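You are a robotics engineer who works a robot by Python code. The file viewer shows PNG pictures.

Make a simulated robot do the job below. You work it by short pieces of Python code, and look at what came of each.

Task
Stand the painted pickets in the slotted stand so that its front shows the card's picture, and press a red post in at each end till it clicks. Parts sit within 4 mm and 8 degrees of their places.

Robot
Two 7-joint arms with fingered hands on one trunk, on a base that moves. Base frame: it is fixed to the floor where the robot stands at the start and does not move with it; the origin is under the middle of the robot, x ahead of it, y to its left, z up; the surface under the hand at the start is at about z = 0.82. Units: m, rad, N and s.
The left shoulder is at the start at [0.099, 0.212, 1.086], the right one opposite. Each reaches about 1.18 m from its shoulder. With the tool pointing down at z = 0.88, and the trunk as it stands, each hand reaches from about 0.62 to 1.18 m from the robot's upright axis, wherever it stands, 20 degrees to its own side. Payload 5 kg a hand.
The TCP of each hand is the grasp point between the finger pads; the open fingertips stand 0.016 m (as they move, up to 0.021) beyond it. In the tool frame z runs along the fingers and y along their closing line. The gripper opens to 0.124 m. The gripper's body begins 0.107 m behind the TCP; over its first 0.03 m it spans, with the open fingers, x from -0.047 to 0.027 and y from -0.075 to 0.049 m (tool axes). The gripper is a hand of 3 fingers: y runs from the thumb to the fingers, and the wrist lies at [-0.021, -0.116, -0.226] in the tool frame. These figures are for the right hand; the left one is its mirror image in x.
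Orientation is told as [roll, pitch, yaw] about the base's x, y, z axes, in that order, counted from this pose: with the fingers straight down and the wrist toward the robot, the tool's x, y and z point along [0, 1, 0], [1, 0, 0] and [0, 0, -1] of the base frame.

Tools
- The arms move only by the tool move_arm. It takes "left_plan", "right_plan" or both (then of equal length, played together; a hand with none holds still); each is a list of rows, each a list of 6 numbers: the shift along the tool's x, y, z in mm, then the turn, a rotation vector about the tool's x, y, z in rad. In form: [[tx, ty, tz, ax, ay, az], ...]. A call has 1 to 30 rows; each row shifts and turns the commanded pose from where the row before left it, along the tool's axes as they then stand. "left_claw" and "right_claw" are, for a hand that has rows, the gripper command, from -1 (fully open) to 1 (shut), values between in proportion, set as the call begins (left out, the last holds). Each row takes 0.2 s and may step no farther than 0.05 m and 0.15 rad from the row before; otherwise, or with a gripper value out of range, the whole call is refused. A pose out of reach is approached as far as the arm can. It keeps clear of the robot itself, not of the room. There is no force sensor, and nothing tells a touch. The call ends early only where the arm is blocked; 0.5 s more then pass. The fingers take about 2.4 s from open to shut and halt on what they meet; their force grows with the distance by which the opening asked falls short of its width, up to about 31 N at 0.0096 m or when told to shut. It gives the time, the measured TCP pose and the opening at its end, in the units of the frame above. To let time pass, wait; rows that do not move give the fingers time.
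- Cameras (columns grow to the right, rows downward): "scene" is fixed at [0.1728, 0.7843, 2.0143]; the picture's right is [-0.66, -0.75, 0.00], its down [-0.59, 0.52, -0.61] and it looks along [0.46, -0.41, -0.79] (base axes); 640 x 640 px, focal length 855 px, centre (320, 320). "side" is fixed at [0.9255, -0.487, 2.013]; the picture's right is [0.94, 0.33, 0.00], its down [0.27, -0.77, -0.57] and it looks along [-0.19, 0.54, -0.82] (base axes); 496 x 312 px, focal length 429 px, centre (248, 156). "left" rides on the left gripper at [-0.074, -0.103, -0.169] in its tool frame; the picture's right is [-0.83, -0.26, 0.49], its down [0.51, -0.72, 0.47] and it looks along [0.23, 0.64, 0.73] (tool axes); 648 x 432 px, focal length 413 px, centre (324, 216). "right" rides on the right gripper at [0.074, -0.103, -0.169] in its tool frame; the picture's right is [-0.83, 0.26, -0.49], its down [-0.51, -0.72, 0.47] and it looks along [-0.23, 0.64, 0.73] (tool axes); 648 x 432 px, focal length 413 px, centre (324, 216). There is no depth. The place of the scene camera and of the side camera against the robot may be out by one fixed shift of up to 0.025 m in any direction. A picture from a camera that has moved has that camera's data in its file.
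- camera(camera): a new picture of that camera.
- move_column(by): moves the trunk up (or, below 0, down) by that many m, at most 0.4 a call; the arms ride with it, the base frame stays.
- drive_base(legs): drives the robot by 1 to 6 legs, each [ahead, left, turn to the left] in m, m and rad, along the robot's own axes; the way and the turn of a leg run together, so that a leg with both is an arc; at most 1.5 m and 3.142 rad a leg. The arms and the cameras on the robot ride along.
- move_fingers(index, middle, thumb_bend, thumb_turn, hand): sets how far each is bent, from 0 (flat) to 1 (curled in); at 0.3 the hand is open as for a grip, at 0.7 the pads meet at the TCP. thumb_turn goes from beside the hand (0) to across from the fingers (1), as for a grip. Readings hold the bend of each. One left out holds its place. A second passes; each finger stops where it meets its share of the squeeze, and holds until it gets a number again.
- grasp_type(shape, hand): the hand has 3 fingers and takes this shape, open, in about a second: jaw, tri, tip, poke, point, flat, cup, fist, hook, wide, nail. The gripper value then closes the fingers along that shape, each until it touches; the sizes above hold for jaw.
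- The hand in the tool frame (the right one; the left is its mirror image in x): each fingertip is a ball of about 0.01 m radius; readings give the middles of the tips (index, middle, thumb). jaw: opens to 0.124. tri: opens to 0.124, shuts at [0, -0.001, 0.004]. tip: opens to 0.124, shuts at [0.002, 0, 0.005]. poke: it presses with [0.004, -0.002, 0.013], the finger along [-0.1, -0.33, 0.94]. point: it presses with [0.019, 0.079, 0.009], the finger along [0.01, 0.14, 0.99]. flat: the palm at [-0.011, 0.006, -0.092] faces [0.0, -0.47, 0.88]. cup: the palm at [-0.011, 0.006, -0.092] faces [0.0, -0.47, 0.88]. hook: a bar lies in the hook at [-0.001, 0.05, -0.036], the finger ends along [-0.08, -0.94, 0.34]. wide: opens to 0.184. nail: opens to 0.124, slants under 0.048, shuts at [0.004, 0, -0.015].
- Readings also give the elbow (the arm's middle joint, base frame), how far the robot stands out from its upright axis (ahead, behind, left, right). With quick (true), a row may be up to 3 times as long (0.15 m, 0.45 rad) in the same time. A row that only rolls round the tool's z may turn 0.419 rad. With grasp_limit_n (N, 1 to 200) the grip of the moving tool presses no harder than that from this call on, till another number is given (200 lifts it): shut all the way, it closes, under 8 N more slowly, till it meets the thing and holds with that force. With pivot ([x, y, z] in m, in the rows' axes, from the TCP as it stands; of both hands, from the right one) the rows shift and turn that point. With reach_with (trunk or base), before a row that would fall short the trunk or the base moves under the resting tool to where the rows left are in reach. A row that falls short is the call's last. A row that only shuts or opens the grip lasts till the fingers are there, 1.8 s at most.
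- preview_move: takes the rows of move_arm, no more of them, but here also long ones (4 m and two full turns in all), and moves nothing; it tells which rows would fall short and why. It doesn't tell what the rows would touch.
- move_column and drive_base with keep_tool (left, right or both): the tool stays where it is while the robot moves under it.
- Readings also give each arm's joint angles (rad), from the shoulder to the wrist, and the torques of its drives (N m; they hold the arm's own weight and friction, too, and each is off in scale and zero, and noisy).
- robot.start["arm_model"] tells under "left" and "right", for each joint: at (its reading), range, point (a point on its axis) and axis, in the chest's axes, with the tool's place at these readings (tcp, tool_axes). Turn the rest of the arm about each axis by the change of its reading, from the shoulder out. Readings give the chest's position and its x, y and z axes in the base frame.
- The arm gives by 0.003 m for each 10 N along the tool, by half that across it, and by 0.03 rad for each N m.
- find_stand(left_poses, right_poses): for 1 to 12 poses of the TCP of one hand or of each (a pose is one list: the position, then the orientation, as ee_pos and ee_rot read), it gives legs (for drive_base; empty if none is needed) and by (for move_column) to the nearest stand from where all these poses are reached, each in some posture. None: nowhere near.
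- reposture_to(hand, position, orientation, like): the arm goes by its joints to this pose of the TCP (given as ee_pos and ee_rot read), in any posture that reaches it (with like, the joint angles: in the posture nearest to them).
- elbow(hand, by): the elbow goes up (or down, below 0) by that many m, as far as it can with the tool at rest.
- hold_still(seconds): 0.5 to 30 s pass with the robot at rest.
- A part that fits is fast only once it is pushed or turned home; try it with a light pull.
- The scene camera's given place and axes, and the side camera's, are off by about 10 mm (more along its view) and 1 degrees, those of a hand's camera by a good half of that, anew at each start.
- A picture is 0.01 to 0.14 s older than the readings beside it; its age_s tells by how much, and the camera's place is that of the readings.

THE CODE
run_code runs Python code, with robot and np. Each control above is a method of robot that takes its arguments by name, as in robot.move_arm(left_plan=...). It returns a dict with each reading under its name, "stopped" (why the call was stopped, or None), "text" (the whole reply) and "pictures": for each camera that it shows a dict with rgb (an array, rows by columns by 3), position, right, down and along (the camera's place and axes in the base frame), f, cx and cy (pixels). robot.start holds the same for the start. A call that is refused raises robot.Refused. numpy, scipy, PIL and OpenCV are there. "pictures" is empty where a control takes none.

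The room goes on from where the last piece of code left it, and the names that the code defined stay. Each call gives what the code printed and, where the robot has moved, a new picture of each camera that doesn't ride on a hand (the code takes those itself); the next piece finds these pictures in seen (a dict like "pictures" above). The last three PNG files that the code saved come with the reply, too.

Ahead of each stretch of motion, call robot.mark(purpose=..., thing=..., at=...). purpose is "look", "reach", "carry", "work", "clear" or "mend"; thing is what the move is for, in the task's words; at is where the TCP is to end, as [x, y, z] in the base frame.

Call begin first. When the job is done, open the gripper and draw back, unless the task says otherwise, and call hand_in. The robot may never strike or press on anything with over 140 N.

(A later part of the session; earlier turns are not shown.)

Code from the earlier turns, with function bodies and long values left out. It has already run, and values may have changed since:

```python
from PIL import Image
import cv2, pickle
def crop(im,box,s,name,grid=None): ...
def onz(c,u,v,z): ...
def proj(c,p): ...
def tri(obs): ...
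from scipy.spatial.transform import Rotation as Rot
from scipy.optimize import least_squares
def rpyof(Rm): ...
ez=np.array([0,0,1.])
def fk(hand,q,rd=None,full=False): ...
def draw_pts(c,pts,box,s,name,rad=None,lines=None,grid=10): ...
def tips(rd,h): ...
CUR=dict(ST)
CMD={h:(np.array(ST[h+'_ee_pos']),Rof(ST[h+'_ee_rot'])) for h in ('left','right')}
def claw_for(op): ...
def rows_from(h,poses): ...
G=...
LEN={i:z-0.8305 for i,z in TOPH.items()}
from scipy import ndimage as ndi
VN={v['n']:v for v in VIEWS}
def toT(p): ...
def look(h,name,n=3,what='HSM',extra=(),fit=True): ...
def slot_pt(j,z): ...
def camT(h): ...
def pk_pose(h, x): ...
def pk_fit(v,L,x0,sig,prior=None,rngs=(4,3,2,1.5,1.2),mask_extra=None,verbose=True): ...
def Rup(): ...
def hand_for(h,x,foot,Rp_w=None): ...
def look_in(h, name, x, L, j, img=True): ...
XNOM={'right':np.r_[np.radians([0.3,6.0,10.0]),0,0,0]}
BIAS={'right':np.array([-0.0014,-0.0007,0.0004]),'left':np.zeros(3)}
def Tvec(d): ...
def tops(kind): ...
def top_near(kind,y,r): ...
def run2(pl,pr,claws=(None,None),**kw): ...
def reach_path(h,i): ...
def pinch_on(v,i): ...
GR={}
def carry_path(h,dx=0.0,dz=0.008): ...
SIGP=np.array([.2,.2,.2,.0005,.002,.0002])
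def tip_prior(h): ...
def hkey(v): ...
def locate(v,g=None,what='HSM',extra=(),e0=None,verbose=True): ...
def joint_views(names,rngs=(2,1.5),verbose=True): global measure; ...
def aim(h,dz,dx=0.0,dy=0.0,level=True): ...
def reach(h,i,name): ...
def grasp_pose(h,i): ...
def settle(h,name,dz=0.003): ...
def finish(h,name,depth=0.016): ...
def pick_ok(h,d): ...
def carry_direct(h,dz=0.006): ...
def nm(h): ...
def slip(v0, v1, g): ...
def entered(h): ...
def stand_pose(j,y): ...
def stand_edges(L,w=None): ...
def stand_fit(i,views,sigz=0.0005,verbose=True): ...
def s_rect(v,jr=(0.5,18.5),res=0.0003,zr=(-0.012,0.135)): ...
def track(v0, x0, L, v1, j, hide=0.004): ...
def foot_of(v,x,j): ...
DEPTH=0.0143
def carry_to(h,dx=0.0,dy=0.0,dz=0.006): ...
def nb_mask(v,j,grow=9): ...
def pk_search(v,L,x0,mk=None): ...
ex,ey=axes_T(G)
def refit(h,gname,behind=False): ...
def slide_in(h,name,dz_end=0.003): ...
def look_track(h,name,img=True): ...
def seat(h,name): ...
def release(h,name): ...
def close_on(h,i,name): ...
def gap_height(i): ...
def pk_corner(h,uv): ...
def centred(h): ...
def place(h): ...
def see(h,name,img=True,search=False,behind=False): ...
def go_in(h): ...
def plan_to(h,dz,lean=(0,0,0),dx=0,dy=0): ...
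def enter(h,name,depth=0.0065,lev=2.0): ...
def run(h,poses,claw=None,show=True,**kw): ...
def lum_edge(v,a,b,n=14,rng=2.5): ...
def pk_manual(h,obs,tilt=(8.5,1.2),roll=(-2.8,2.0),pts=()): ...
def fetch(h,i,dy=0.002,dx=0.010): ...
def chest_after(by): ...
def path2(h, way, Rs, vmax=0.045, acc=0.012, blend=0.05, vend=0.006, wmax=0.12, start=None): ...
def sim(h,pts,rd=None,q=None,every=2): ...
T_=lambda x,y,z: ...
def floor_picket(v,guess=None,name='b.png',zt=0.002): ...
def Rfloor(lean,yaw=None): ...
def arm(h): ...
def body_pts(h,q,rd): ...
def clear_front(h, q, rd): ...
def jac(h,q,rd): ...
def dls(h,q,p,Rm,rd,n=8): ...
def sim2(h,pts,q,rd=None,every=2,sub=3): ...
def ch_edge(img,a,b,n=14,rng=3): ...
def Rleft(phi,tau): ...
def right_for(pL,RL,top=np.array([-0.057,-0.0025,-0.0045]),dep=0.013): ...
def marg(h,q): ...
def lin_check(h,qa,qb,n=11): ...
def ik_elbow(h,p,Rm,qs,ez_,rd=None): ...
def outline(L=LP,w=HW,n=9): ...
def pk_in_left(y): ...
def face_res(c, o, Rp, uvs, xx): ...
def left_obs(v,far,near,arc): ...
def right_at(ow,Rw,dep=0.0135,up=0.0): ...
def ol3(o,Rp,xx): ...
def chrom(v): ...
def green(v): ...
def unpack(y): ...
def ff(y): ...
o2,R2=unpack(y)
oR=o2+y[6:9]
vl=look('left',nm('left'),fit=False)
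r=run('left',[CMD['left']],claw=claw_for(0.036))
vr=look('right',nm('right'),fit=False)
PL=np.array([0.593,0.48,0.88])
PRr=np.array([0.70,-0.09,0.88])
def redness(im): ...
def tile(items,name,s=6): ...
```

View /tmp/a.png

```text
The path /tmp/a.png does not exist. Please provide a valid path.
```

```python
import os; print(os.getcwd())
tile([('R14a',(45,160,150,320)),('L116',(170,355,310,432))],'a.png',7)
p,e=tri([(VN['R8']['cam'],523.3,345.3),(VN['L80']['cam'],609.5,195.7)]); print('right top',p.round(4),toT(p).round(4),e)
for uv,z in (((45.3,35.7),None),((45.3,54),None),((74,71.7),None)): pass
c=VN['L129']['cam']
for uv in ((32.5,46.5),(32.5,64),(62,82.3)): print('L129 base',toT(onz(c,*uv,G['zm'])).round(4))
c=VN['L80']['cam']; print('L80 base',toT(onz(c,620.5,315,G['zm'])).round(4)); c=VN['R8']['cam']; print('R8 base',[toT(onz(c,*uv,G['zm'])).round(4) for uv in ((415.3,372),(417,395),(433,399.5))])
p,e=tri([(VN['L80']['cam'],618,307),(VN['L129']['cam'],45.3,54),(VN['R8']['cam'],426.5,392)]); print('top corner',toT(p).round(4),e)
```

```text
/workdir/runs/start0
right top [ 0.7081 -0.0836  0.9284] [-0.1791 -0.2897  0.9284] [array([-0.1,  0.4]), array([-0.3, -0.5])]
L129 base [-0.1703 -0.28    0.8298]
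L129 base [-0.1881 -0.2802  0.8298]
L129 base [-0.1884 -0.2988  0.8298]
L80 base [-0.1887 -0.2807  0.8298]
R8 base [array([-0.1696, -0.2813,  0.8298]), array([-0.1883, -0.281 ,  0.8298]), array([-0.1881, -0.2979,  0.8298])]
top corner [-0.1889 -0.2806  0.8414] [array([0.2, 0.2]), array([ 0.2, -0.1]), array([-0.1, -0.1])]
at 269 s; pictures: t.png, a.png
```

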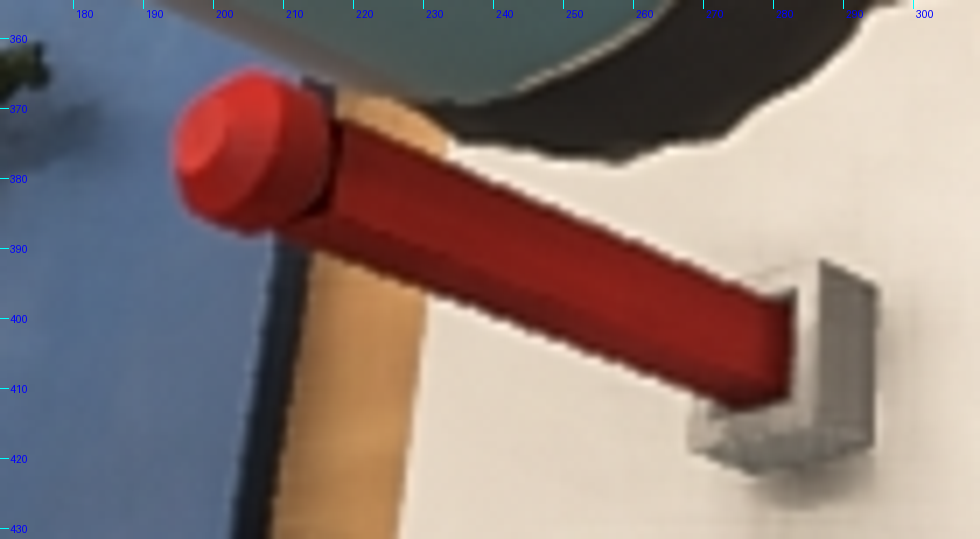

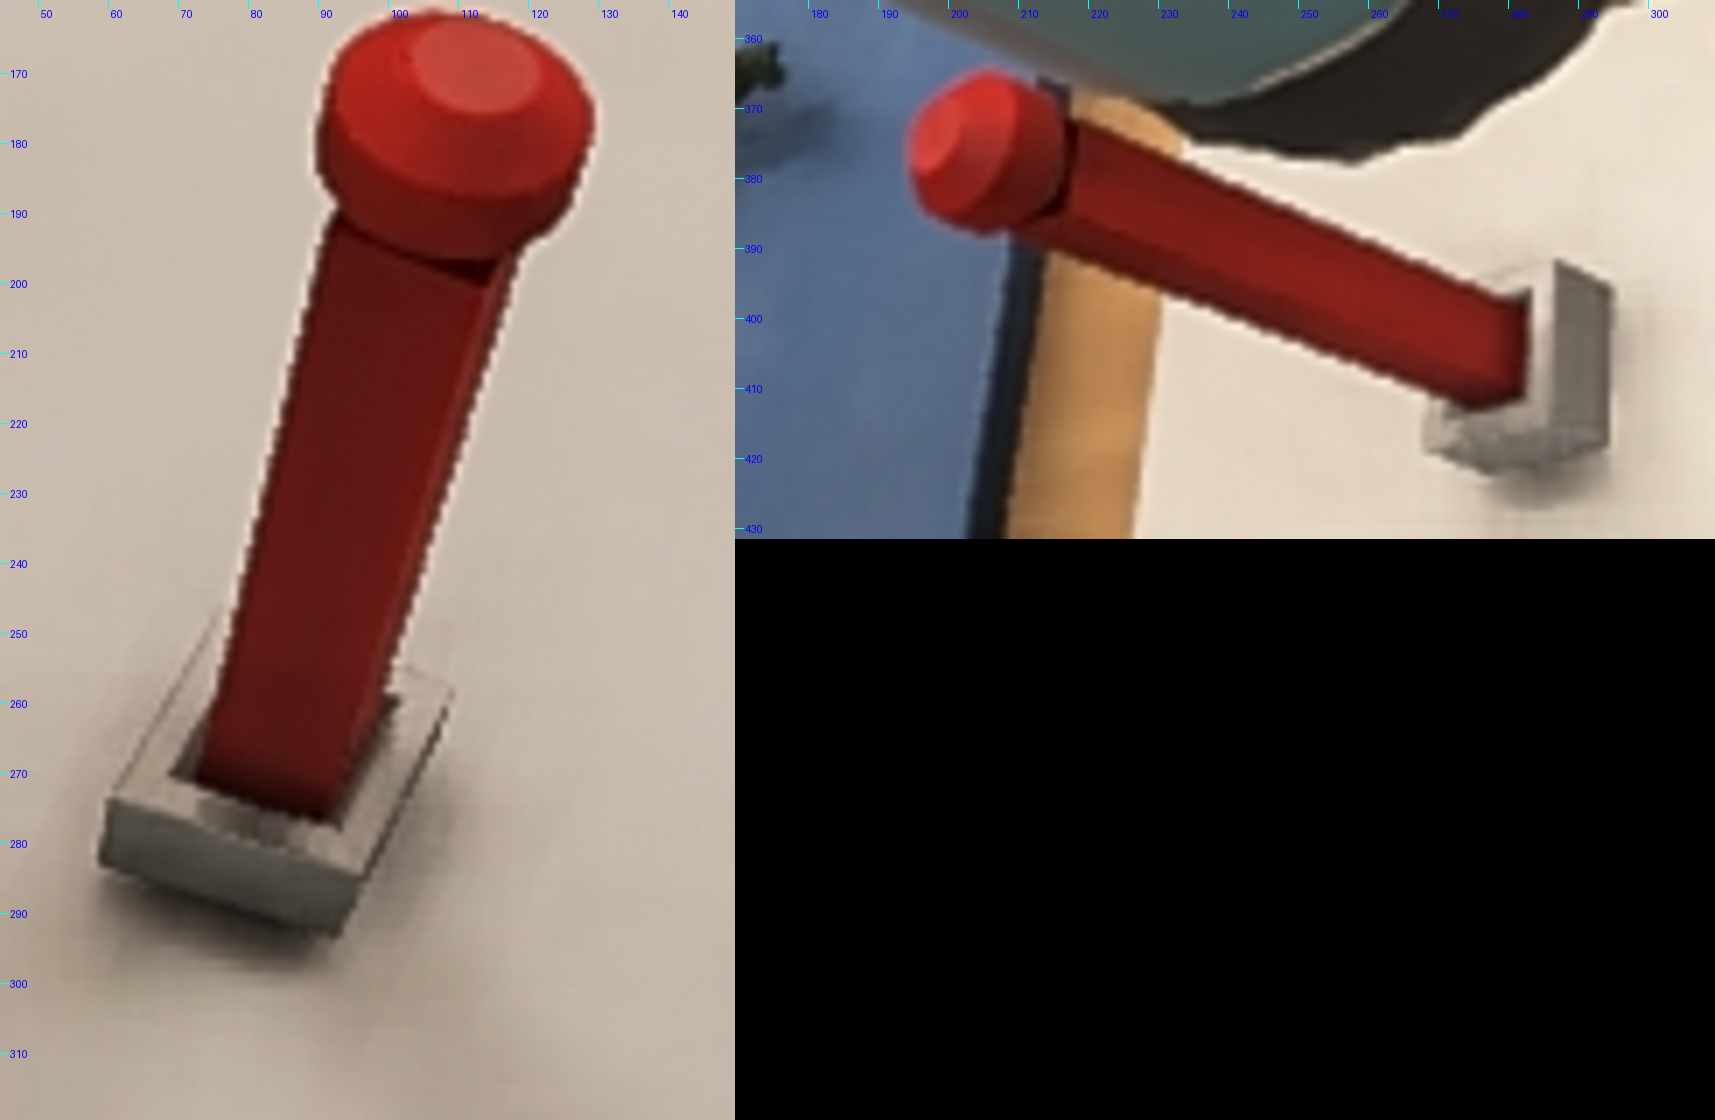

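```python
LEN[10]=0.0958; h='right'
x=XNOM[h].copy(); x[3]=tip_prior(h); x[4]=0.0005; x[5]=0.0807
GR[h]=dict(i=10,j=18,x=x,prior=x.copy(),L=0.0958,vg=vr)
sig=SIGP.copy(); sig[4]=0.001; sig[2]=0.03
x=pk_search(vr,0.0958,x); x=pk_fit(vr,0.0958,x,sig,prior=np.r_[x[:2],XNOM[h][2],GR[h]['prior'][3:]],rngs=(3,2,1.5,1.2)); GR[h]['x']=x
o,Rp=pk_pose(h,x); draw_pts({**camT(h),'rgb':vr['pic']['rgb']},[],(230,255,370,365),9,'a.png',lines=[ol3(o,Rp,-0.001)])
p18,R18=hand_for(h,x,slot_pt(18,G['zr']+0.010)+ex*0.009-ey*0.003); p18=p18-Tvec(BIAS[h]); print(toT(p18),rpyof(R18))
def post_R(h,tilt=4.0,yaw=7.0):
    x=np.zeros(6); x[1]=np.radians(tilt); x[2]=np.radians(yaw)*(1 if h=='right' else -1); return hand_for(h,x,np.zeros(3))[1]
RpostL=post_R('left'); print(rpyof(RpostL))
def mid(Ra,Rb,f): return Ra@Rot.from_rotvec(Rot.from_matrix(Ra.T@Rb).as_rotvec()*f).as_matrix()
pl0,Rl0=CMD['left']; pr0,Rr0=CMD['right']
ptsL=path2('left',[T_(-0.335,-0.27,1.0),T_(-0.25,0.0,1.06),T_(-0.182,0.29,1.03)],[mid(Rl0,RpostL,0.2),mid(Rl0,RpostL,0.68),RpostL],blend=[0.1,0.12],vmax=0.048,wmax=0.14,acc=0.012)
print(len(ptsL)); qq=sim2('left',ptsL,np.array(CUR['left_joint angles']),every=2)
print(robot.preview_move(left_plan=rows_from('left',ptsL))['text'][:400])
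```

```text
picket: turn deg [ 2.19  7.24 13.53] pinch mm [ 1.38  1.33 80.7 ] {'far_f': (28, 0.09), 'foot': (11, 0.07), 'near_f': (64, 0.03)} mad 0.11
[-0.1856 -0.1776  0.9513] [-0.0232 -0.1297 -0.0511]
[-0.0043 -0.0696  0.3062]
19
   0 elbow [-0.389  0.316  0.803] [ 1.42  0.65 -1.28  2.43 -0.21 -0.74  2.65] ('elbow', np.float64(0.038))
   2 elbow [-0.359  0.357  0.886] [ 1.62  0.77 -1.29  2.51  0.07 -0.84  2.58] ('elbow', np.float64(0.023))
   4 elbow [-0.372  0.43   1.001] [ 1.9   0.98 -1.29  2.51  0.49 -0.87  2.44] ('palm', np.float64(0.051))
   6 elbow [-0.415  0.481  1.078] [ 2.15  1.13 -1.31  2.51  0.94 -0.96  2.14] ('tcp', np.float64(0.05))
   8 elbow [-0.464  0.516  1.109] [ 2.3   1.25 -1.3   2.5   1.26 -1.11  1.81] ('tcp', np.float64(0.06))
   10 elbow [-0.502  0.537  1.116] [ 2.38  1.34 -1.29  2.43  1.38 -1.29  1.54] ('tcp', np.float64(0.048))
   12 elbow [-0.548  0.559  1.109] [ 2.4   1.45 -1.29  2.36  1.4  -1.38  1.31] ('tcp', np.float64(0.034))
   14 elbow [-0.587  0.572  1.1  ] [ 2.39  1.54 -1.3   2.29  1.35 -1.44  1.09] ('tcp', np.float64(0.019))
   16 elbow [-0.611  0.579  1.095] [ 2.38  1.59 -1.32  2.24  1.28 -1.46  0.94] ('tcp', np.float64(0.012))
   18 elbow [-0.618  0.581  1.093] [ 2.37  1.6  -1.32  2.22  1.26 -1.46  0.89] ('tcp', np.float64(0.01))
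left hand would fall short: row 4, 5, 6, 7, 8, 9 (row 4: joint 4 at its end (1 is at the shoulder); short by 0.046 m and 0.105 rad; another posture of the arm reaches the last pose; with reach_with the robot looks for a place from which the rows are in reach)
left fingertips at the last pose, as now bent (base frame): [[0.626, 0.49, 1.047], [0.587, 0.496, 1.087], [0.571, 0.475, 1.045]]
at 269 s; pictures: scene, side, a.png
```

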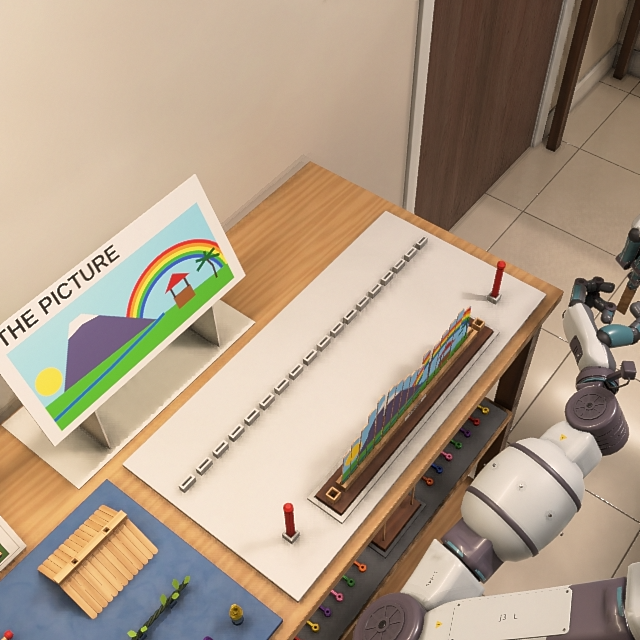

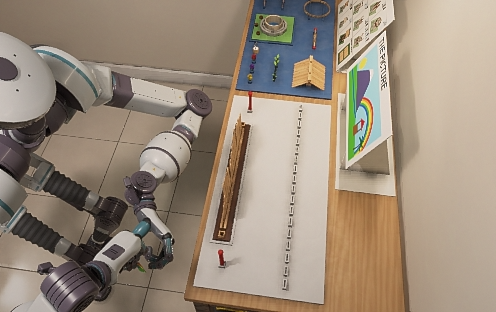

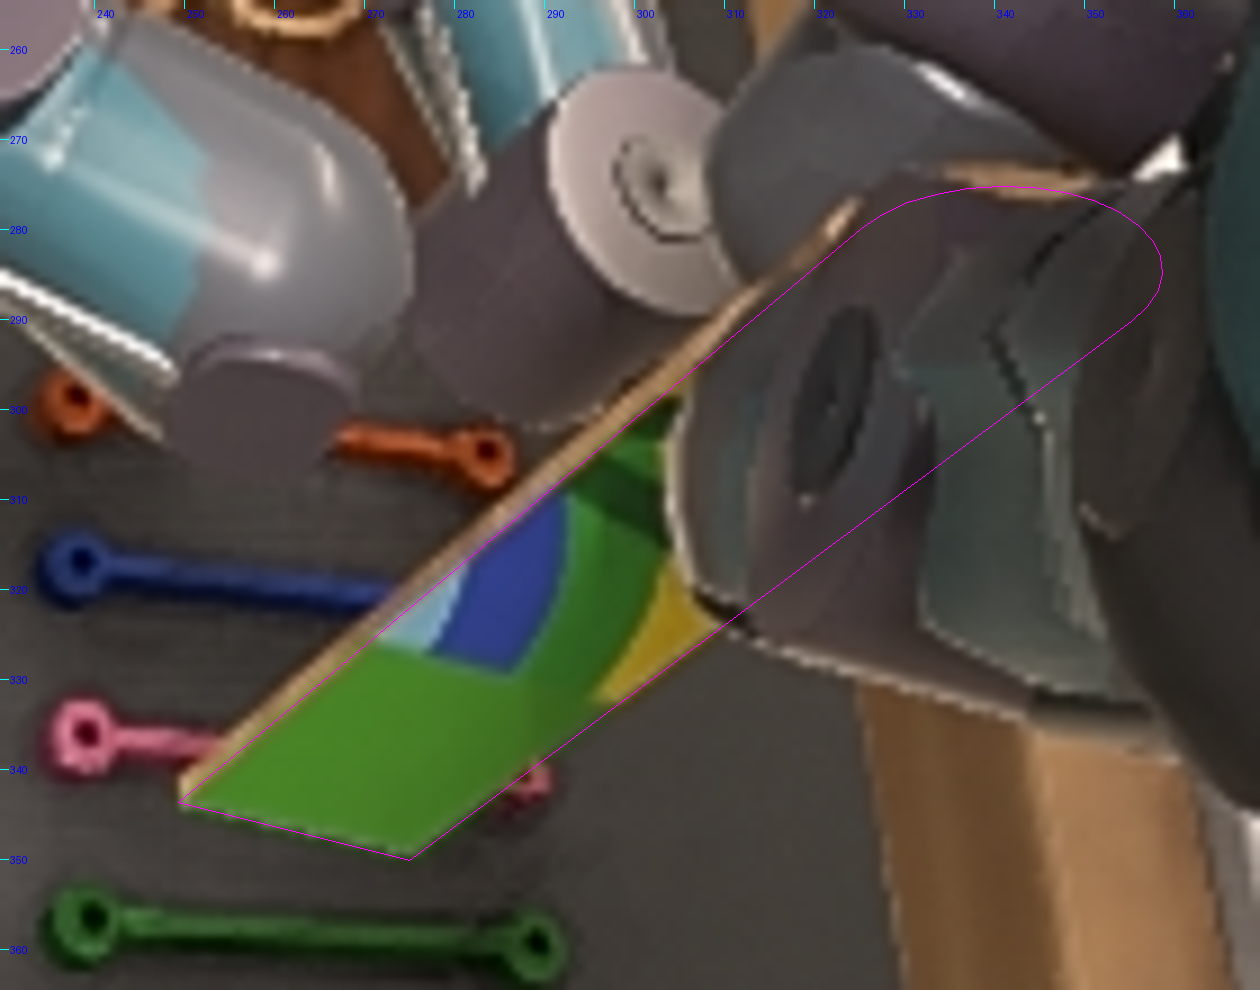

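```python
def caps(h,q,rd=None):
    rd=rd or CUR; p,Rm,J=fk(h,q,rd,True); s=1 if h=='right' else -1; el,wr=J[3],J[5]; out=[]
    for f,r_ in ((0,0.075),(0.18,0.07),(0.37,0.09),(0.55,0.07),(0.75,0.06),(1,0.08)): out.append(('fore%.1f'%f,wr+(el-wr)*f,r_))
    for nme,loc,r_ in (('palm',[0,-0.05,-0.15],0.045),('palm2',[0,0.0,-0.11],0.045),('idx',[0,0.04,-0.06],0.03),('thb',[0,-0.04,-0.06],0.03),('tip',[0,0,-0.01],0.025),('cam',[s*0.074,-0.103,-0.169],0.028)): out.append((nme,p+Rm@loc,r_))
    return out
def between(qr,ql):
    return min((round(float(np.linalg.norm(a[1]-b[1])-a[2]-b[2]),3),a[0],b[0]) for a in caps('right',qr) for b in caps('left',ql))
qLn=np.array(CUR['left_joint angles']); qRn=np.array(CUR['right_joint angles'])
pr0,Rr0=CMD['right']
way=[pr0+np.array([0.005,-0.025,0.045]),T_(-0.30,-0.36,1.055),T_(-0.16,-0.255,1.04),p18+ex*0.025-ey*0.02+ez*0.012,p18]
Rs=[Rr0,mid(Rr0,R18,0.3),mid(Rr0,R18,0.85),R18,R18]
ptsR=path2('right',way,Rs,blend=[0.03,0.06,0.05,0.02],vmax=0.04,wmax=0.13,acc=0.010,vend=0.003); print(len(ptsR))
q=qRn.copy(); o,_=pk_pose('right',GR['right']['x'])
for k,pp in enumerate(ptsR):
    q=sim2('right',[pp],q,every=0); print(k,'foot',toT(pp[0]+pp[1]@o).round(3),between(q,qLn),toT(fk('right',q,CUR,True)[2][3]).round(2))
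pp=(T_(-0.179,-0.29,0.905),post_R('right')); q2=sim2('right',[pp],q,every=0,sub=10); print(between(q2,qLn),q2.round(2))
print(robot.preview_move(right_plan=rows_from('right',ptsR))['text'][:400])
```

```text
18
0 foot [-0.382 -0.362  0.888] (0.014, 'tip', 'tip') [-0.68 -0.73  0.9 ]
1 foot [-0.381 -0.371  0.904] (0.033, 'tip', 'tip') [-0.68 -0.73  0.91]
2 foot [-0.371 -0.377  0.926] (0.056, 'tip', 'tip') [-0.67 -0.73  0.92]
3 foot [-0.353 -0.374  0.94 ] (0.07, 'tip', 'tip') [-0.65 -0.73  0.93]
4 foot [-0.328 -0.367  0.953] (0.086, 'tip', 'idx') [-0.63 -0.73  0.94]
5 foot [-0.3   -0.354  0.963] (0.093, 'tip', 'idx') [-0.6  -0.72  0.95]
6 foot [-0.278 -0.342  0.966] (0.098, 'tip', 'idx') [-0.57 -0.71  0.95]
7 foot [-0.258 -0.329  0.966] (0.103, 'tip', 'idx') [-0.55 -0.7   0.96]
8 foot [-0.236 -0.313  0.964] (0.111, 'tip', 'idx') [-0.52 -0.68  0.96]
9 foot [-0.213 -0.296  0.962] (0.123, 'tip', 'idx') [-0.5  -0.66  0.97]
10 foot [-0.191 -0.28   0.959] (0.131, 'fore0.4', 'tip') [-0.47 -0.64  0.98]
11 foot [-0.176 -0.266  0.953] (0.121, 'fore0.4', 'tip') [-0.45 -0.62  0.98]
12 foot [-0.163 -0.245  0.938] (0.098, 'fore0.6', 'tip') [-0.43 -0.59  0.98]
13 foot [-0.159 -0.221  0.908] (0.069, 'fore0.6', 'tip') [-0.42 -0.57  0.97]
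14 foot [-0.162 -0.202  0.884] (0.045, 'fore0.6', 'tip') [-0.41 -0.55  0.95]
15 foot [-0.174 -0.188  0.872] (0.034, 'fore0.6', 'tip') [-0.41 -0.54  0.95]
16 foot [-0.183 -0.181  0.868] (0.032, 'fore0.6', 'tip') [-0.41 -0.54  0.95]
17 foot [-0.185 -0.179  0.867] (0.033, 'fore0.6', 'tip') [-0.4  -0.54  0.95]
(0.036, 'fore0.4', 'tip') [ 1.75  0.69 -0.94  2.18  0.76 -1.74  1.06]
every row is in reach
right fingertips at the last pose, as now bent (base frame): [[0.688, 0.03, 0.949], [0.668, 0.015, 1.023], [0.672, 0.026, 0.949]]
at 269 s; pictures: scene, side
```

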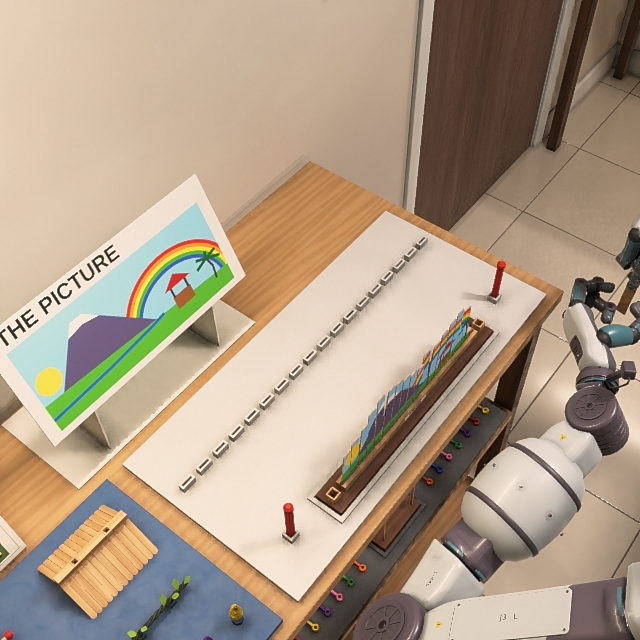

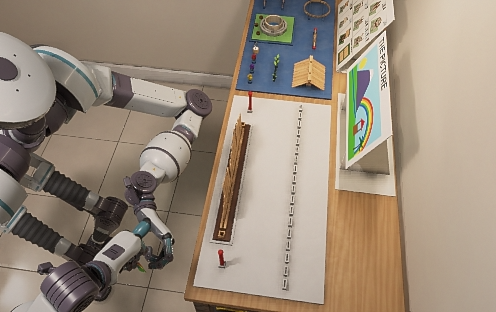

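```python
pl0,Rl0=CMD['left']
ptsL=path2('left',[pl0+np.array([0,0.02,-0.01]),T_(-0.385,-0.32,0.83)],[Rl0,Rl0],blend=0.02,vmax=0.012,acc=0.004,vend=0.004); print(len(ptsL))
qL2=sim2('left',ptsL,qLn,every=3)
print(between(q,qL2))
t=robot.preview_move(left_plan=rows_from('left',ptsL+[ptsL[-1]]*(len(ptsR)-len(ptsL))),right_plan=rows_from('right',ptsR))['text']; print(t[:200]); assert t.startswith('every row')
pe,_=hand_for('right',GR['right']['x'],slot_pt(18,G['zr']-DEPTH))
robot.mark(purpose='carry',thing='picket for slot 18',at=[float(q_) for q_ in pe])
r=run2(ptsL,ptsR); print('out of reach' in r['text']); arm('left'); arm('right')
v=see('right',nm('right'),behind=True)
```

```text
11
   0 elbow [-0.401  0.312  0.787] [ 1.37  0.63 -1.27  2.41 -0.26 -0.71  2.67] ('elbow', np.float64(0.05))
   3 elbow [-0.423  0.338  0.782] [ 1.31  0.69 -1.26  2.41 -0.32 -0.64  2.69] ('palm', np.float64(0.07))
   6 elbow [-0.45   0.351  0.767] [ 1.23  0.71 -1.25  2.38 -0.41 -0.57  2.71] ('palm', np.float64(0.06))
   9 elbow [-0.475  0.361  0.754] [ 1.15  0.72 -1.23  2.35 -0.49 -0.51  2.74] ('palm', np.float64(0.058))
   10 elbow [-0.478  0.362  0.752] [ 1.14  0.72 -1.23  2.34 -0.5  -0.5   2.74] ('palm', np.float64(0.059))
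(0.13, 'fore0.6', 'tip')
every row is in reach
left fingertips at the last pose, as now bent (base frame): [[0.539, -0.136, 0.834], [0.507, -0.094, 0.817], [0.482, -0.134, 0.832]]
right fingertips at the last pose, as now ben
t 273.1 rows 18 stopped None [array([-0.9,  0.4, -0.3]), array([0.5, 1.5, 2.4])]
False
left [ 1.045  0.695 -1.134  2.34  -0.394 -0.466  2.594] elbow [-0.504  0.357  0.735] wrist [-0.457 -0.077  0.809]
right [ 2.187  0.518 -1.367  2.157  0.874 -1.798  1.527] elbow [-0.412 -0.587  1.085] wrist [-0.329 -0.159  1.164]
picket: turn deg [ 0.12  7.35 11.7 ] pinch mm [ 1.32  0.6  80.7 ] {'far_f': (28, 0.02), 'foot': (7, 0.03)} mad 0.08
R137 n 544 mad 0.12 e [-0.1  0.5 -0.3  1.1  3.7 -2. ]
foot - slot mm [10.06 -2.57 12.72] lean deg [-2.03  0.07 -2.06] | hand - cmd mm [0.3 0.5 2.6] [-1.1 -4.4 -1.8]
at 273 s; pictures: scene, side, a.png
```

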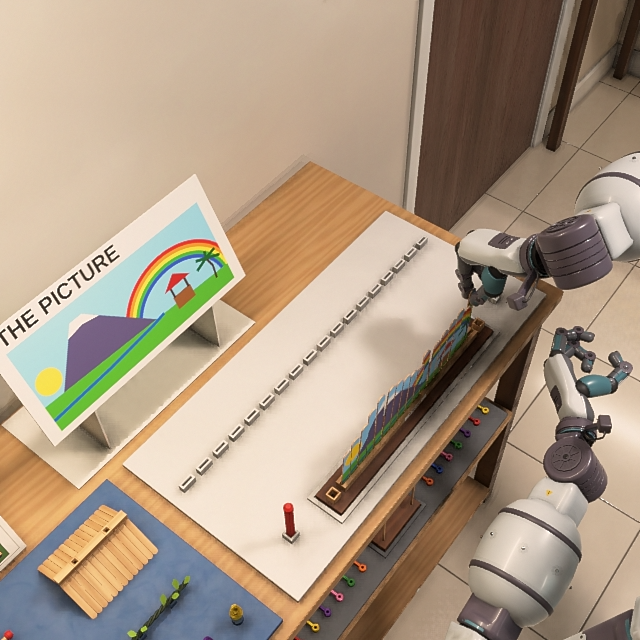

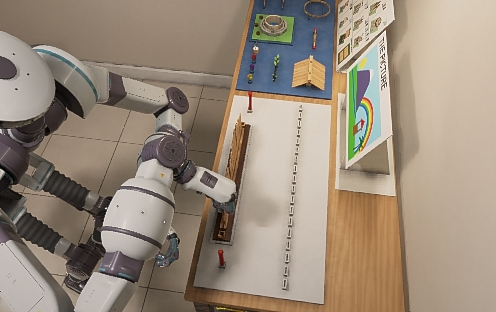

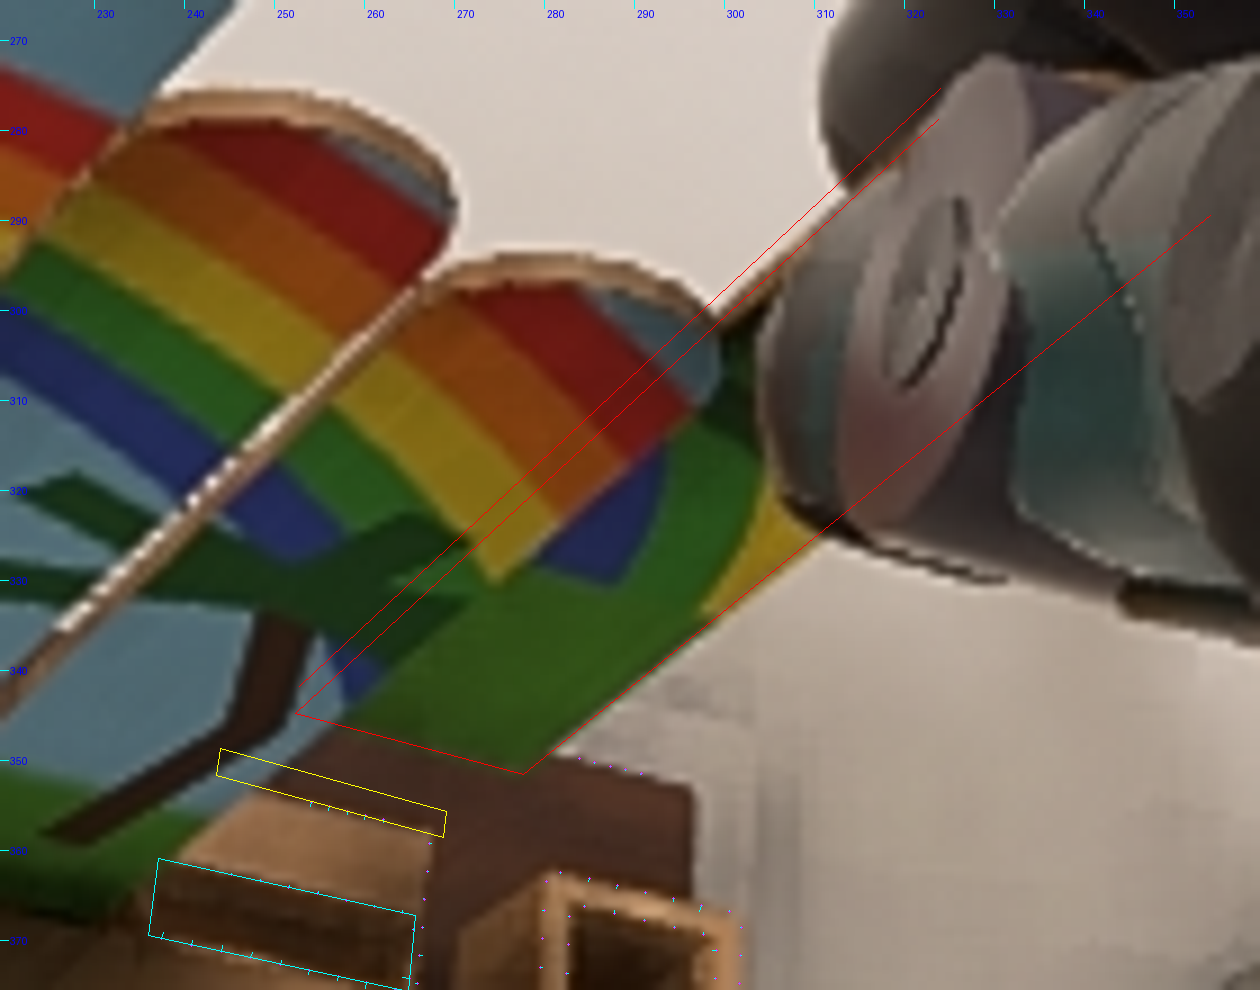

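```python
h='right'; g=GR[h]; g['x'][2]=0.7*XNOM[h][2]+0.3*g['x'][2]; SIGP[4]=0.0012
v=slide_in(h,nm(h))
```

```text
picket: turn deg [ 1.05  7.42 10.93] pinch mm [ 1.44  1.81 80.69] {'far_f': (29, 0.09), 'foot': (11, -0.02), 'near_f': (62, 0.08)} mad 0.11
R138 n 480 mad 0.07 e [ 0.3 -0.5  0.5  0.1  0.3 -0.3]
foot - slot mm [ 0.24 -0.95  4.07] lean deg [ 1.02 -0.19 -0.48] | hand - cmd mm [ 0.3 -0.7  3.7] [ 0.2 -7.   2.2]
at 274 s; pictures: scene, side, a.png
```

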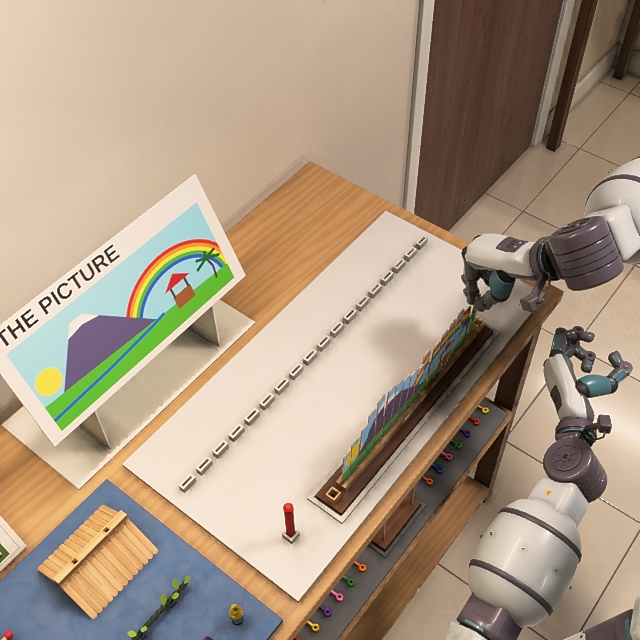

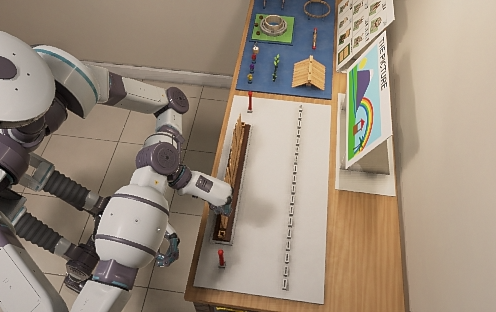

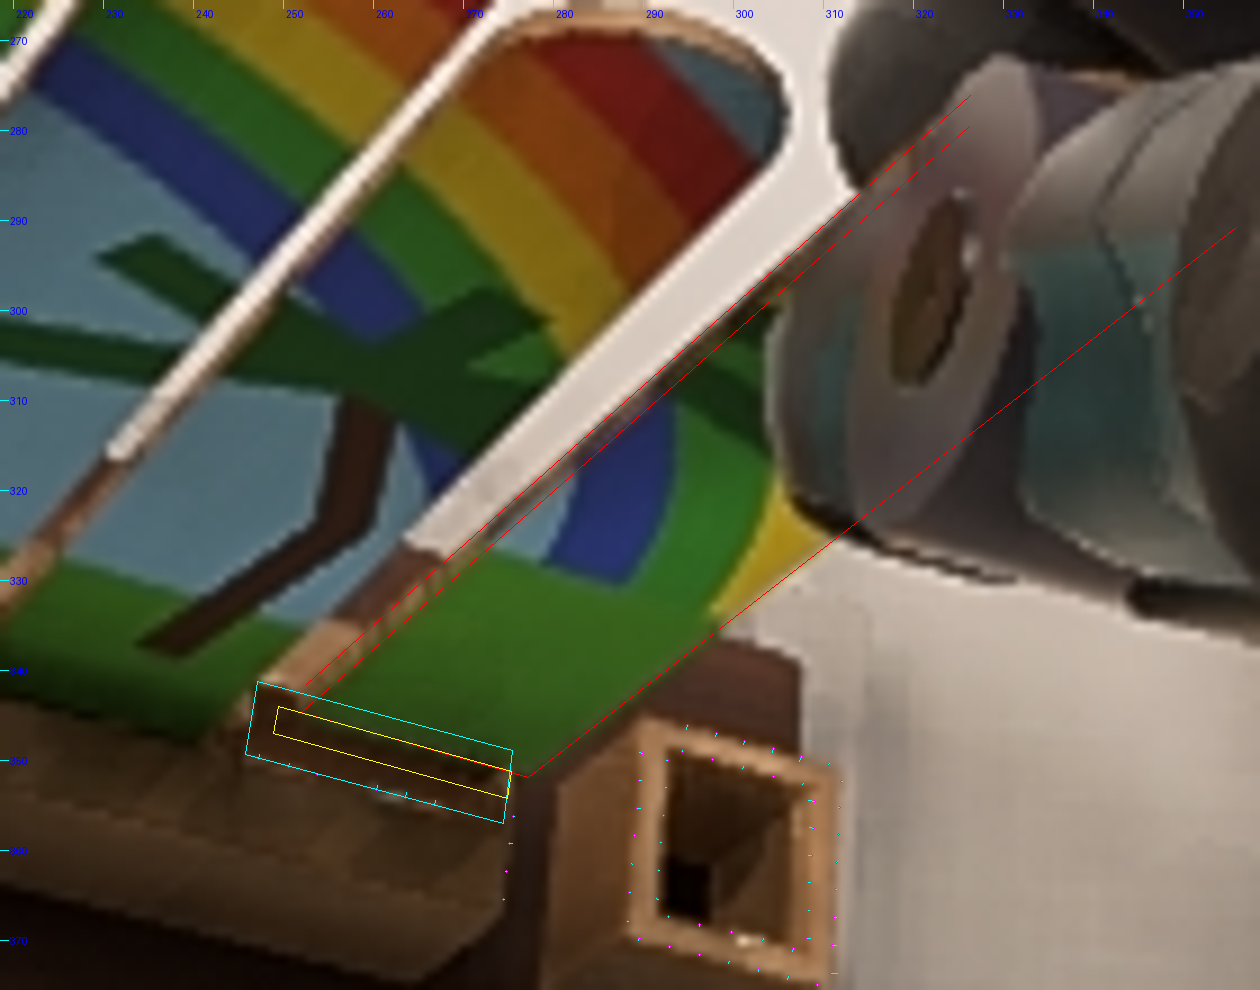

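```python
v=settle(h,nm(h),dz=0.0022); Image.open('a.png').save('c.png')
if abs(g['d'][1])<0.0009: print(place(h))
```

```text
picket: turn deg [ 0.86  7.31 10.84] pinch mm [ 1.43  1.64 80.7 ] {'far_f': (29, 0.06), 'foot': (11, -0.1), 'near_f': (62, 0.07)} mad 0.10
R139 n 483 mad 0.07 e [-0.7 -0.1 -0.1 -0.3 -0.4  0.1]
foot - slot mm [0.31 0.45 1.11] lean deg [ 0.84 -0.3  -0.54] | hand - cmd mm [ 0.5 -0.2  2.6] [ 0.4 -7.2  3. ]
R140 foot really at mm [ 0.1 -0.4 -7.9] unmoved it would be [ 0.2  0.  -7.5] slide mm -0.4 hand - cmd [ 0.7 -0.1  1.6]
R141 foot really at mm [  0.   -0.1 -12.4] unmoved it would be [ -0.1   0.2 -12.2] slide mm -0.3 hand - cmd [0.5 0.1 3.4]
R142 n 414 mad 0.06 e [ 0.  -0.1  0.8 -0.1  0.2 -0.2]
True
at 278 s; pictures: scene, side, c.png, a.png, b.png
```

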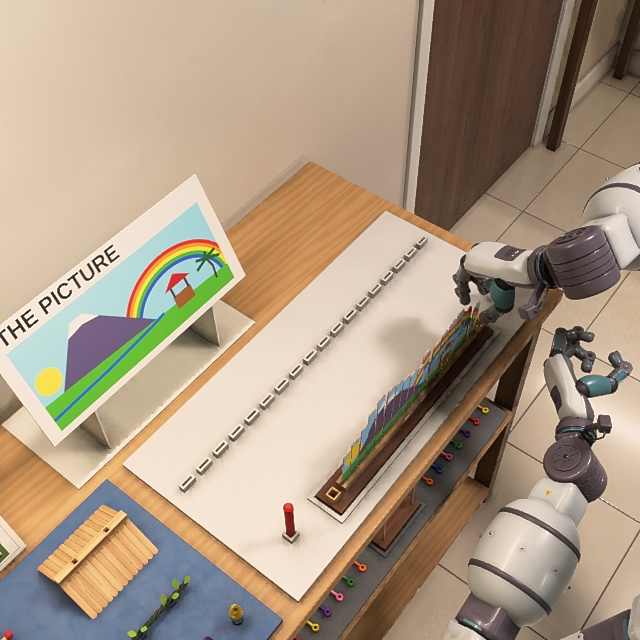

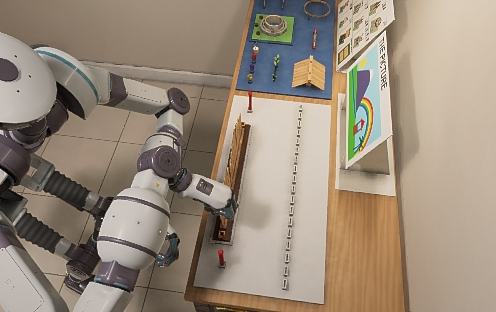

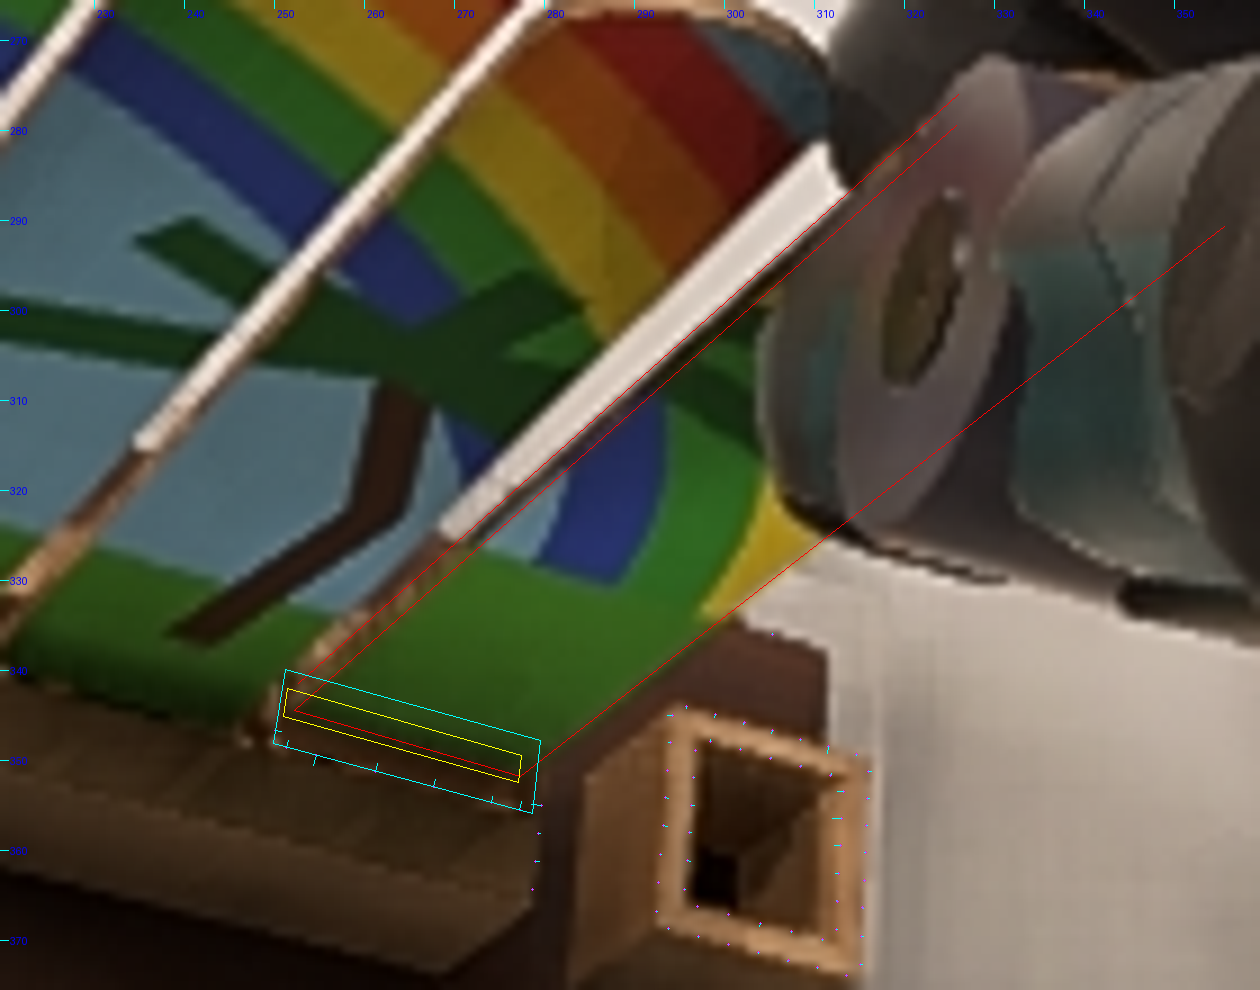

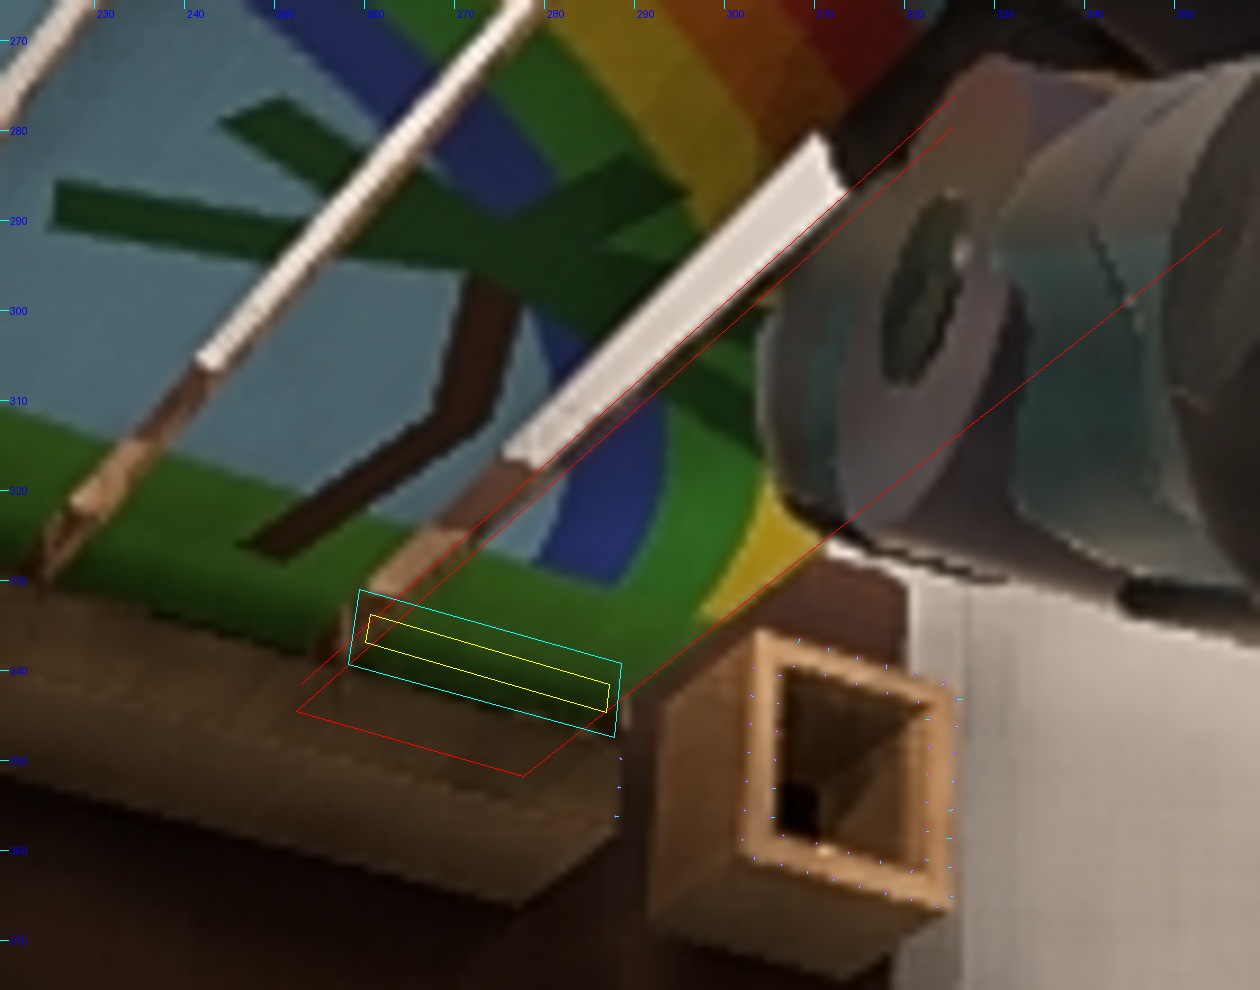

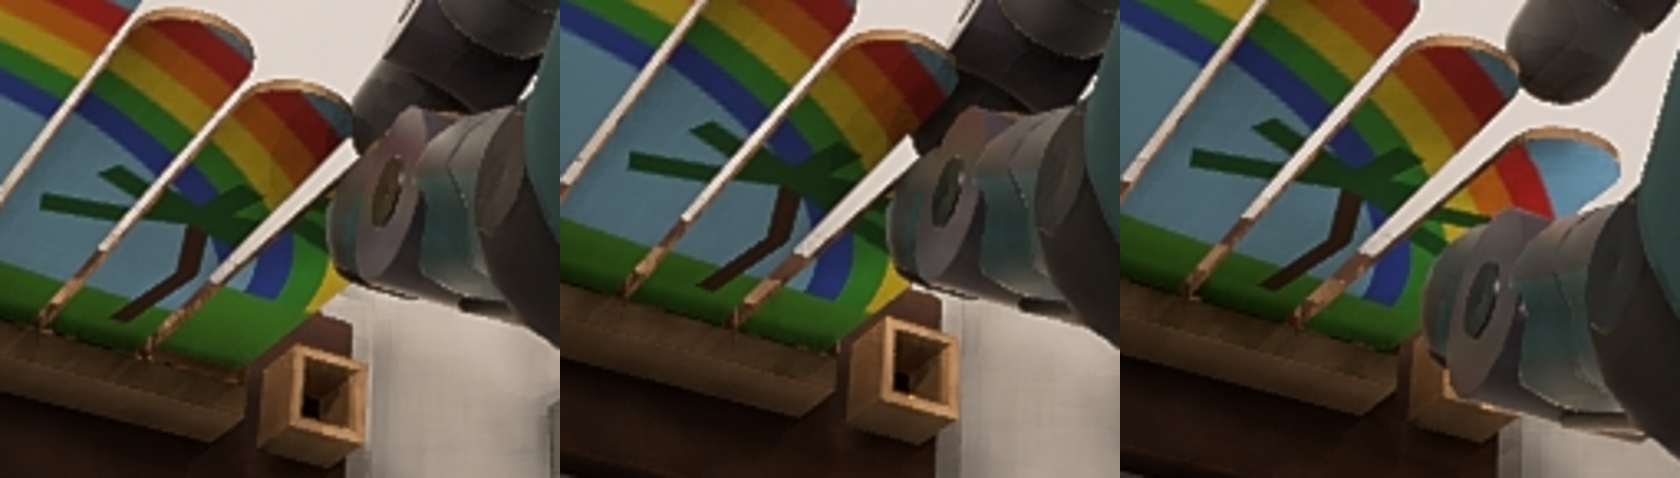

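```python
from scipy.spatial import ConvexHull
def red_img(rgb):
    f=cv2.GaussianBlur(rgb.astype(np.float32),(0,0),0.5); return (f[...,0]-f[...,1])/(f[...,0]+f[...,1]+8)
def red_contour(v,box,thr=0.40):
    x0,y0,x1,y1=box; ri=red_img(v['pic']['rgb'])[y0:y1,x0:x1]; up=cv2.resize(ri,None,fx=4,fy=4,interpolation=cv2.INTER_CUBIC)
    m=cv2.morphologyEx((up>thr).astype(np.uint8),cv2.MORPH_CLOSE,np.ones((9,9),np.uint8)); cn,_=cv2.findContours(m,cv2.RETR_EXTERNAL,cv2.CHAIN_APPROX_NONE); c=max(cn,key=cv2.contourArea)[:,0,:].astype(float)
    c=(c+0.5)/4-0.5+[x0,y0]; cs=ndi.gaussian_filter1d(c,4,axis=0,mode='wrap'); t=np.roll(cs,-3,0)-np.roll(cs,3,0); t/=np.linalg.norm(t,axis=1,keepdims=True)+1e-9
    nr=np.c_[-t[:,1],t[:,0]]; cs,nr=cs[::6],nr[::6]
    lum=cv2.GaussianBlur(v['pic']['rgb'][...,1].astype(np.float32),(0,0),0.5); s=np.arange(-2,2.01,0.1); out=[]; con=[]
    for q,n in zip(cs,nr):
        pr=ndi.map_coordinates(lum,[q[1]+s*n[1],q[0]+s*n[0]],order=1,mode='nearest'); gr=np.abs(np.gradient(ndi.gaussian_filter1d(pr,3))); k=gr.argmax(); out.append(q+n*s[k]); con.append(abs(pr[0]-pr[-1]))
    out=np.array(out); k=(out[:,0]>x0+1.5)&(out[:,0]<x1-2.5)&(out[:,1]>y0+1.5)&(out[:,1]<y1-2.5)
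    return out[k],np.array(con)[k]
PM=dict(a=0.005,zs=0.084,r1=0.0062,z1=0.0875,r2=0.0075,z2=0.0945,r3=0.0032,z3=0.0986)
def post_parts(m):
    sq=np.array([[1,1],[1,-1],[-1,-1],[-1,1]])*m['a']; sh=np.vstack([np.c_[sq,np.zeros(4)],np.c_[sq,np.full(4,m['zs'])]])
    a=np.linspace(0,2*np.pi,24,endpoint=False); kn=np.vstack([np.c_[r*np.cos(a),r*np.sin(a),np.full(24,z)] for r,z in ((m['r1'],m['z1']),(m['r2'],m['z2']),(m['r3'],m['z3']))]); return sh,kn
def sdist(P,q):
    H=P[ConvexHull(P).vertices]; a,b=H,np.roll(H,-1,0); t=b-a; L2=(t**2).sum(1); w=q[:,None,:]-a[None]
    f=np.clip((w*t).sum(2)/L2,0,1); d=np.linalg.norm(w-f[...,None]*t,axis=2).min(1); ins=((t[:,0]*w[...,1]-t[:,1]*w[...,0])>=0).all(1); return np.where(ins,-d,d)
def post_res(c,o,Rp,q,m=None):
    sh,kn=post_parts(m or PM); return np.minimum(sdist(proj(c,o+sh@Rp.T),q),sdist(proj(c,o+kn@Rp.T),q))
def post_lines(c,o,Rp,m=None):
    sh,kn=post_parts(m or PM); W=o+sh@Rp.T; K=o+kn@Rp.T; Hk=K[ConvexHull(proj(c,K)).vertices]
    return [W[[0,1,2,3,0]],W[[4,5,6,7,4]]]+[W[[k,k+4]] for k in range(4)]+[np.vstack([Hk,Hk[:1]])]
PV={'R':[('R8',(420,325,545,400)),('L80',(585,180,648,305)),('L129',(45,0,160,70)),('R50',(380,315,490,385))],'L':[('R14a',(60,150,140,285)),('L116',(185,355,290,420)),('L0',(428,260,485,320))]}
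OBS={}
for s_,sg in (('R',-1),('L',1)):
    for n,box in PV[s_]:
        vv=VN[n]; q,con=red_contour(vv,box); P0=T_(-0.1793,sg*0.2898,0.8414)
        ring=proj(vv['cam'],np.array([P0+Tvec([dx,dy,dz]) for dx in (-.0075,.0075) for dy in (-.0075,.0075) for dz in (-0.012,0.002)]))
        k=(sdist(ring,q)>1)&(con>25); OBS[n]=(s_,q[k]); print(n,k.sum())
keys=list(PM); names=list(OBS)
def unp(y):
    m=dict(zip(keys,y[:8])); ps={}
    for i,(s_,sg) in enumerate((('R',-1),('L',1))):
        z=y[8+5*i:13+5*i]; ps[s_]=(T_(-0.1793+z[0],sg*0.2898+z[1],G['zm']),Rup()@Rot.from_rotvec(z[2:]).as_matrix())
    return m,ps,y[18:].reshape(-1,3)
def fpost(y):
    m,ps,e=unp(y); return np.concatenate([post_res(VN[n]['cam'],ps[OBS[n][0]][0]+e[i],ps[OBS[n][0]][1],OBS[n][1],m)/0.4 for i,n in enumerate(names)]+[e.ravel()/0.0004,(y[:8]-np.array(list(PM.values())))/0.003])
s=least_squares(fpost,np.r_[list(PM.values()),np.zeros(10+3*len(names))],loss='soft_l1',x_scale=0.001); PM,POST,e=unp(s.x)
print({k:round(v_*1000,2) for k,v_ in PM.items()},'mad',np.median(np.abs(s.fun))*0.4)
for s_ in 'RL': print(s_,toT(POST[s_][0]).round(4),np.degrees(Rot.from_matrix(Rup().T@POST[s_][1]).as_rotvec()).round(1))
print((e*1000).round(1))
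c=VN['R8']['cam']; draw_pts(c,[],(405,325,555,425),8,'a.png',lines=post_lines(c,*POST['R'])); c=VN['R14a']['cam']; draw_pts(c,[],(45,150,150,300),7,'b.png',lines=post_lines(c,*POST['L']))
```

```text
R8 91
L80 130
L129 73
R50 60
R14a 132
L116 104
L0 50
{'a': np.float64(4.7), 'zs': np.float64(85.08), 'r1': np.float64(7.3), 'z1': np.float64(89.41), 'r2': np.float64(7.35), 'z2': np.float64(95.4), 'r3': np.float64(4.1), 'z3': np.float64(99.25)} mad 0.11241746735240482
R [-0.1798 -0.2895  0.8298] [-0.1 -0.   0.8]
L [-0.18    0.2892  0.8298] [ 0.1  0.2 -1.1]
[[ 0.2  0.2 -0.1]
 [-0.2 -0.2  0.3]
 [ 0.3  0.   0. ]
 [-0.3 -0.  -0.2]
 [-0.1 -0.3  0.3]
 [ 0.2  0.   0. ]
 [-0.1  0.3 -0.2]]
at 278 s; pictures: a.png, b.png
```

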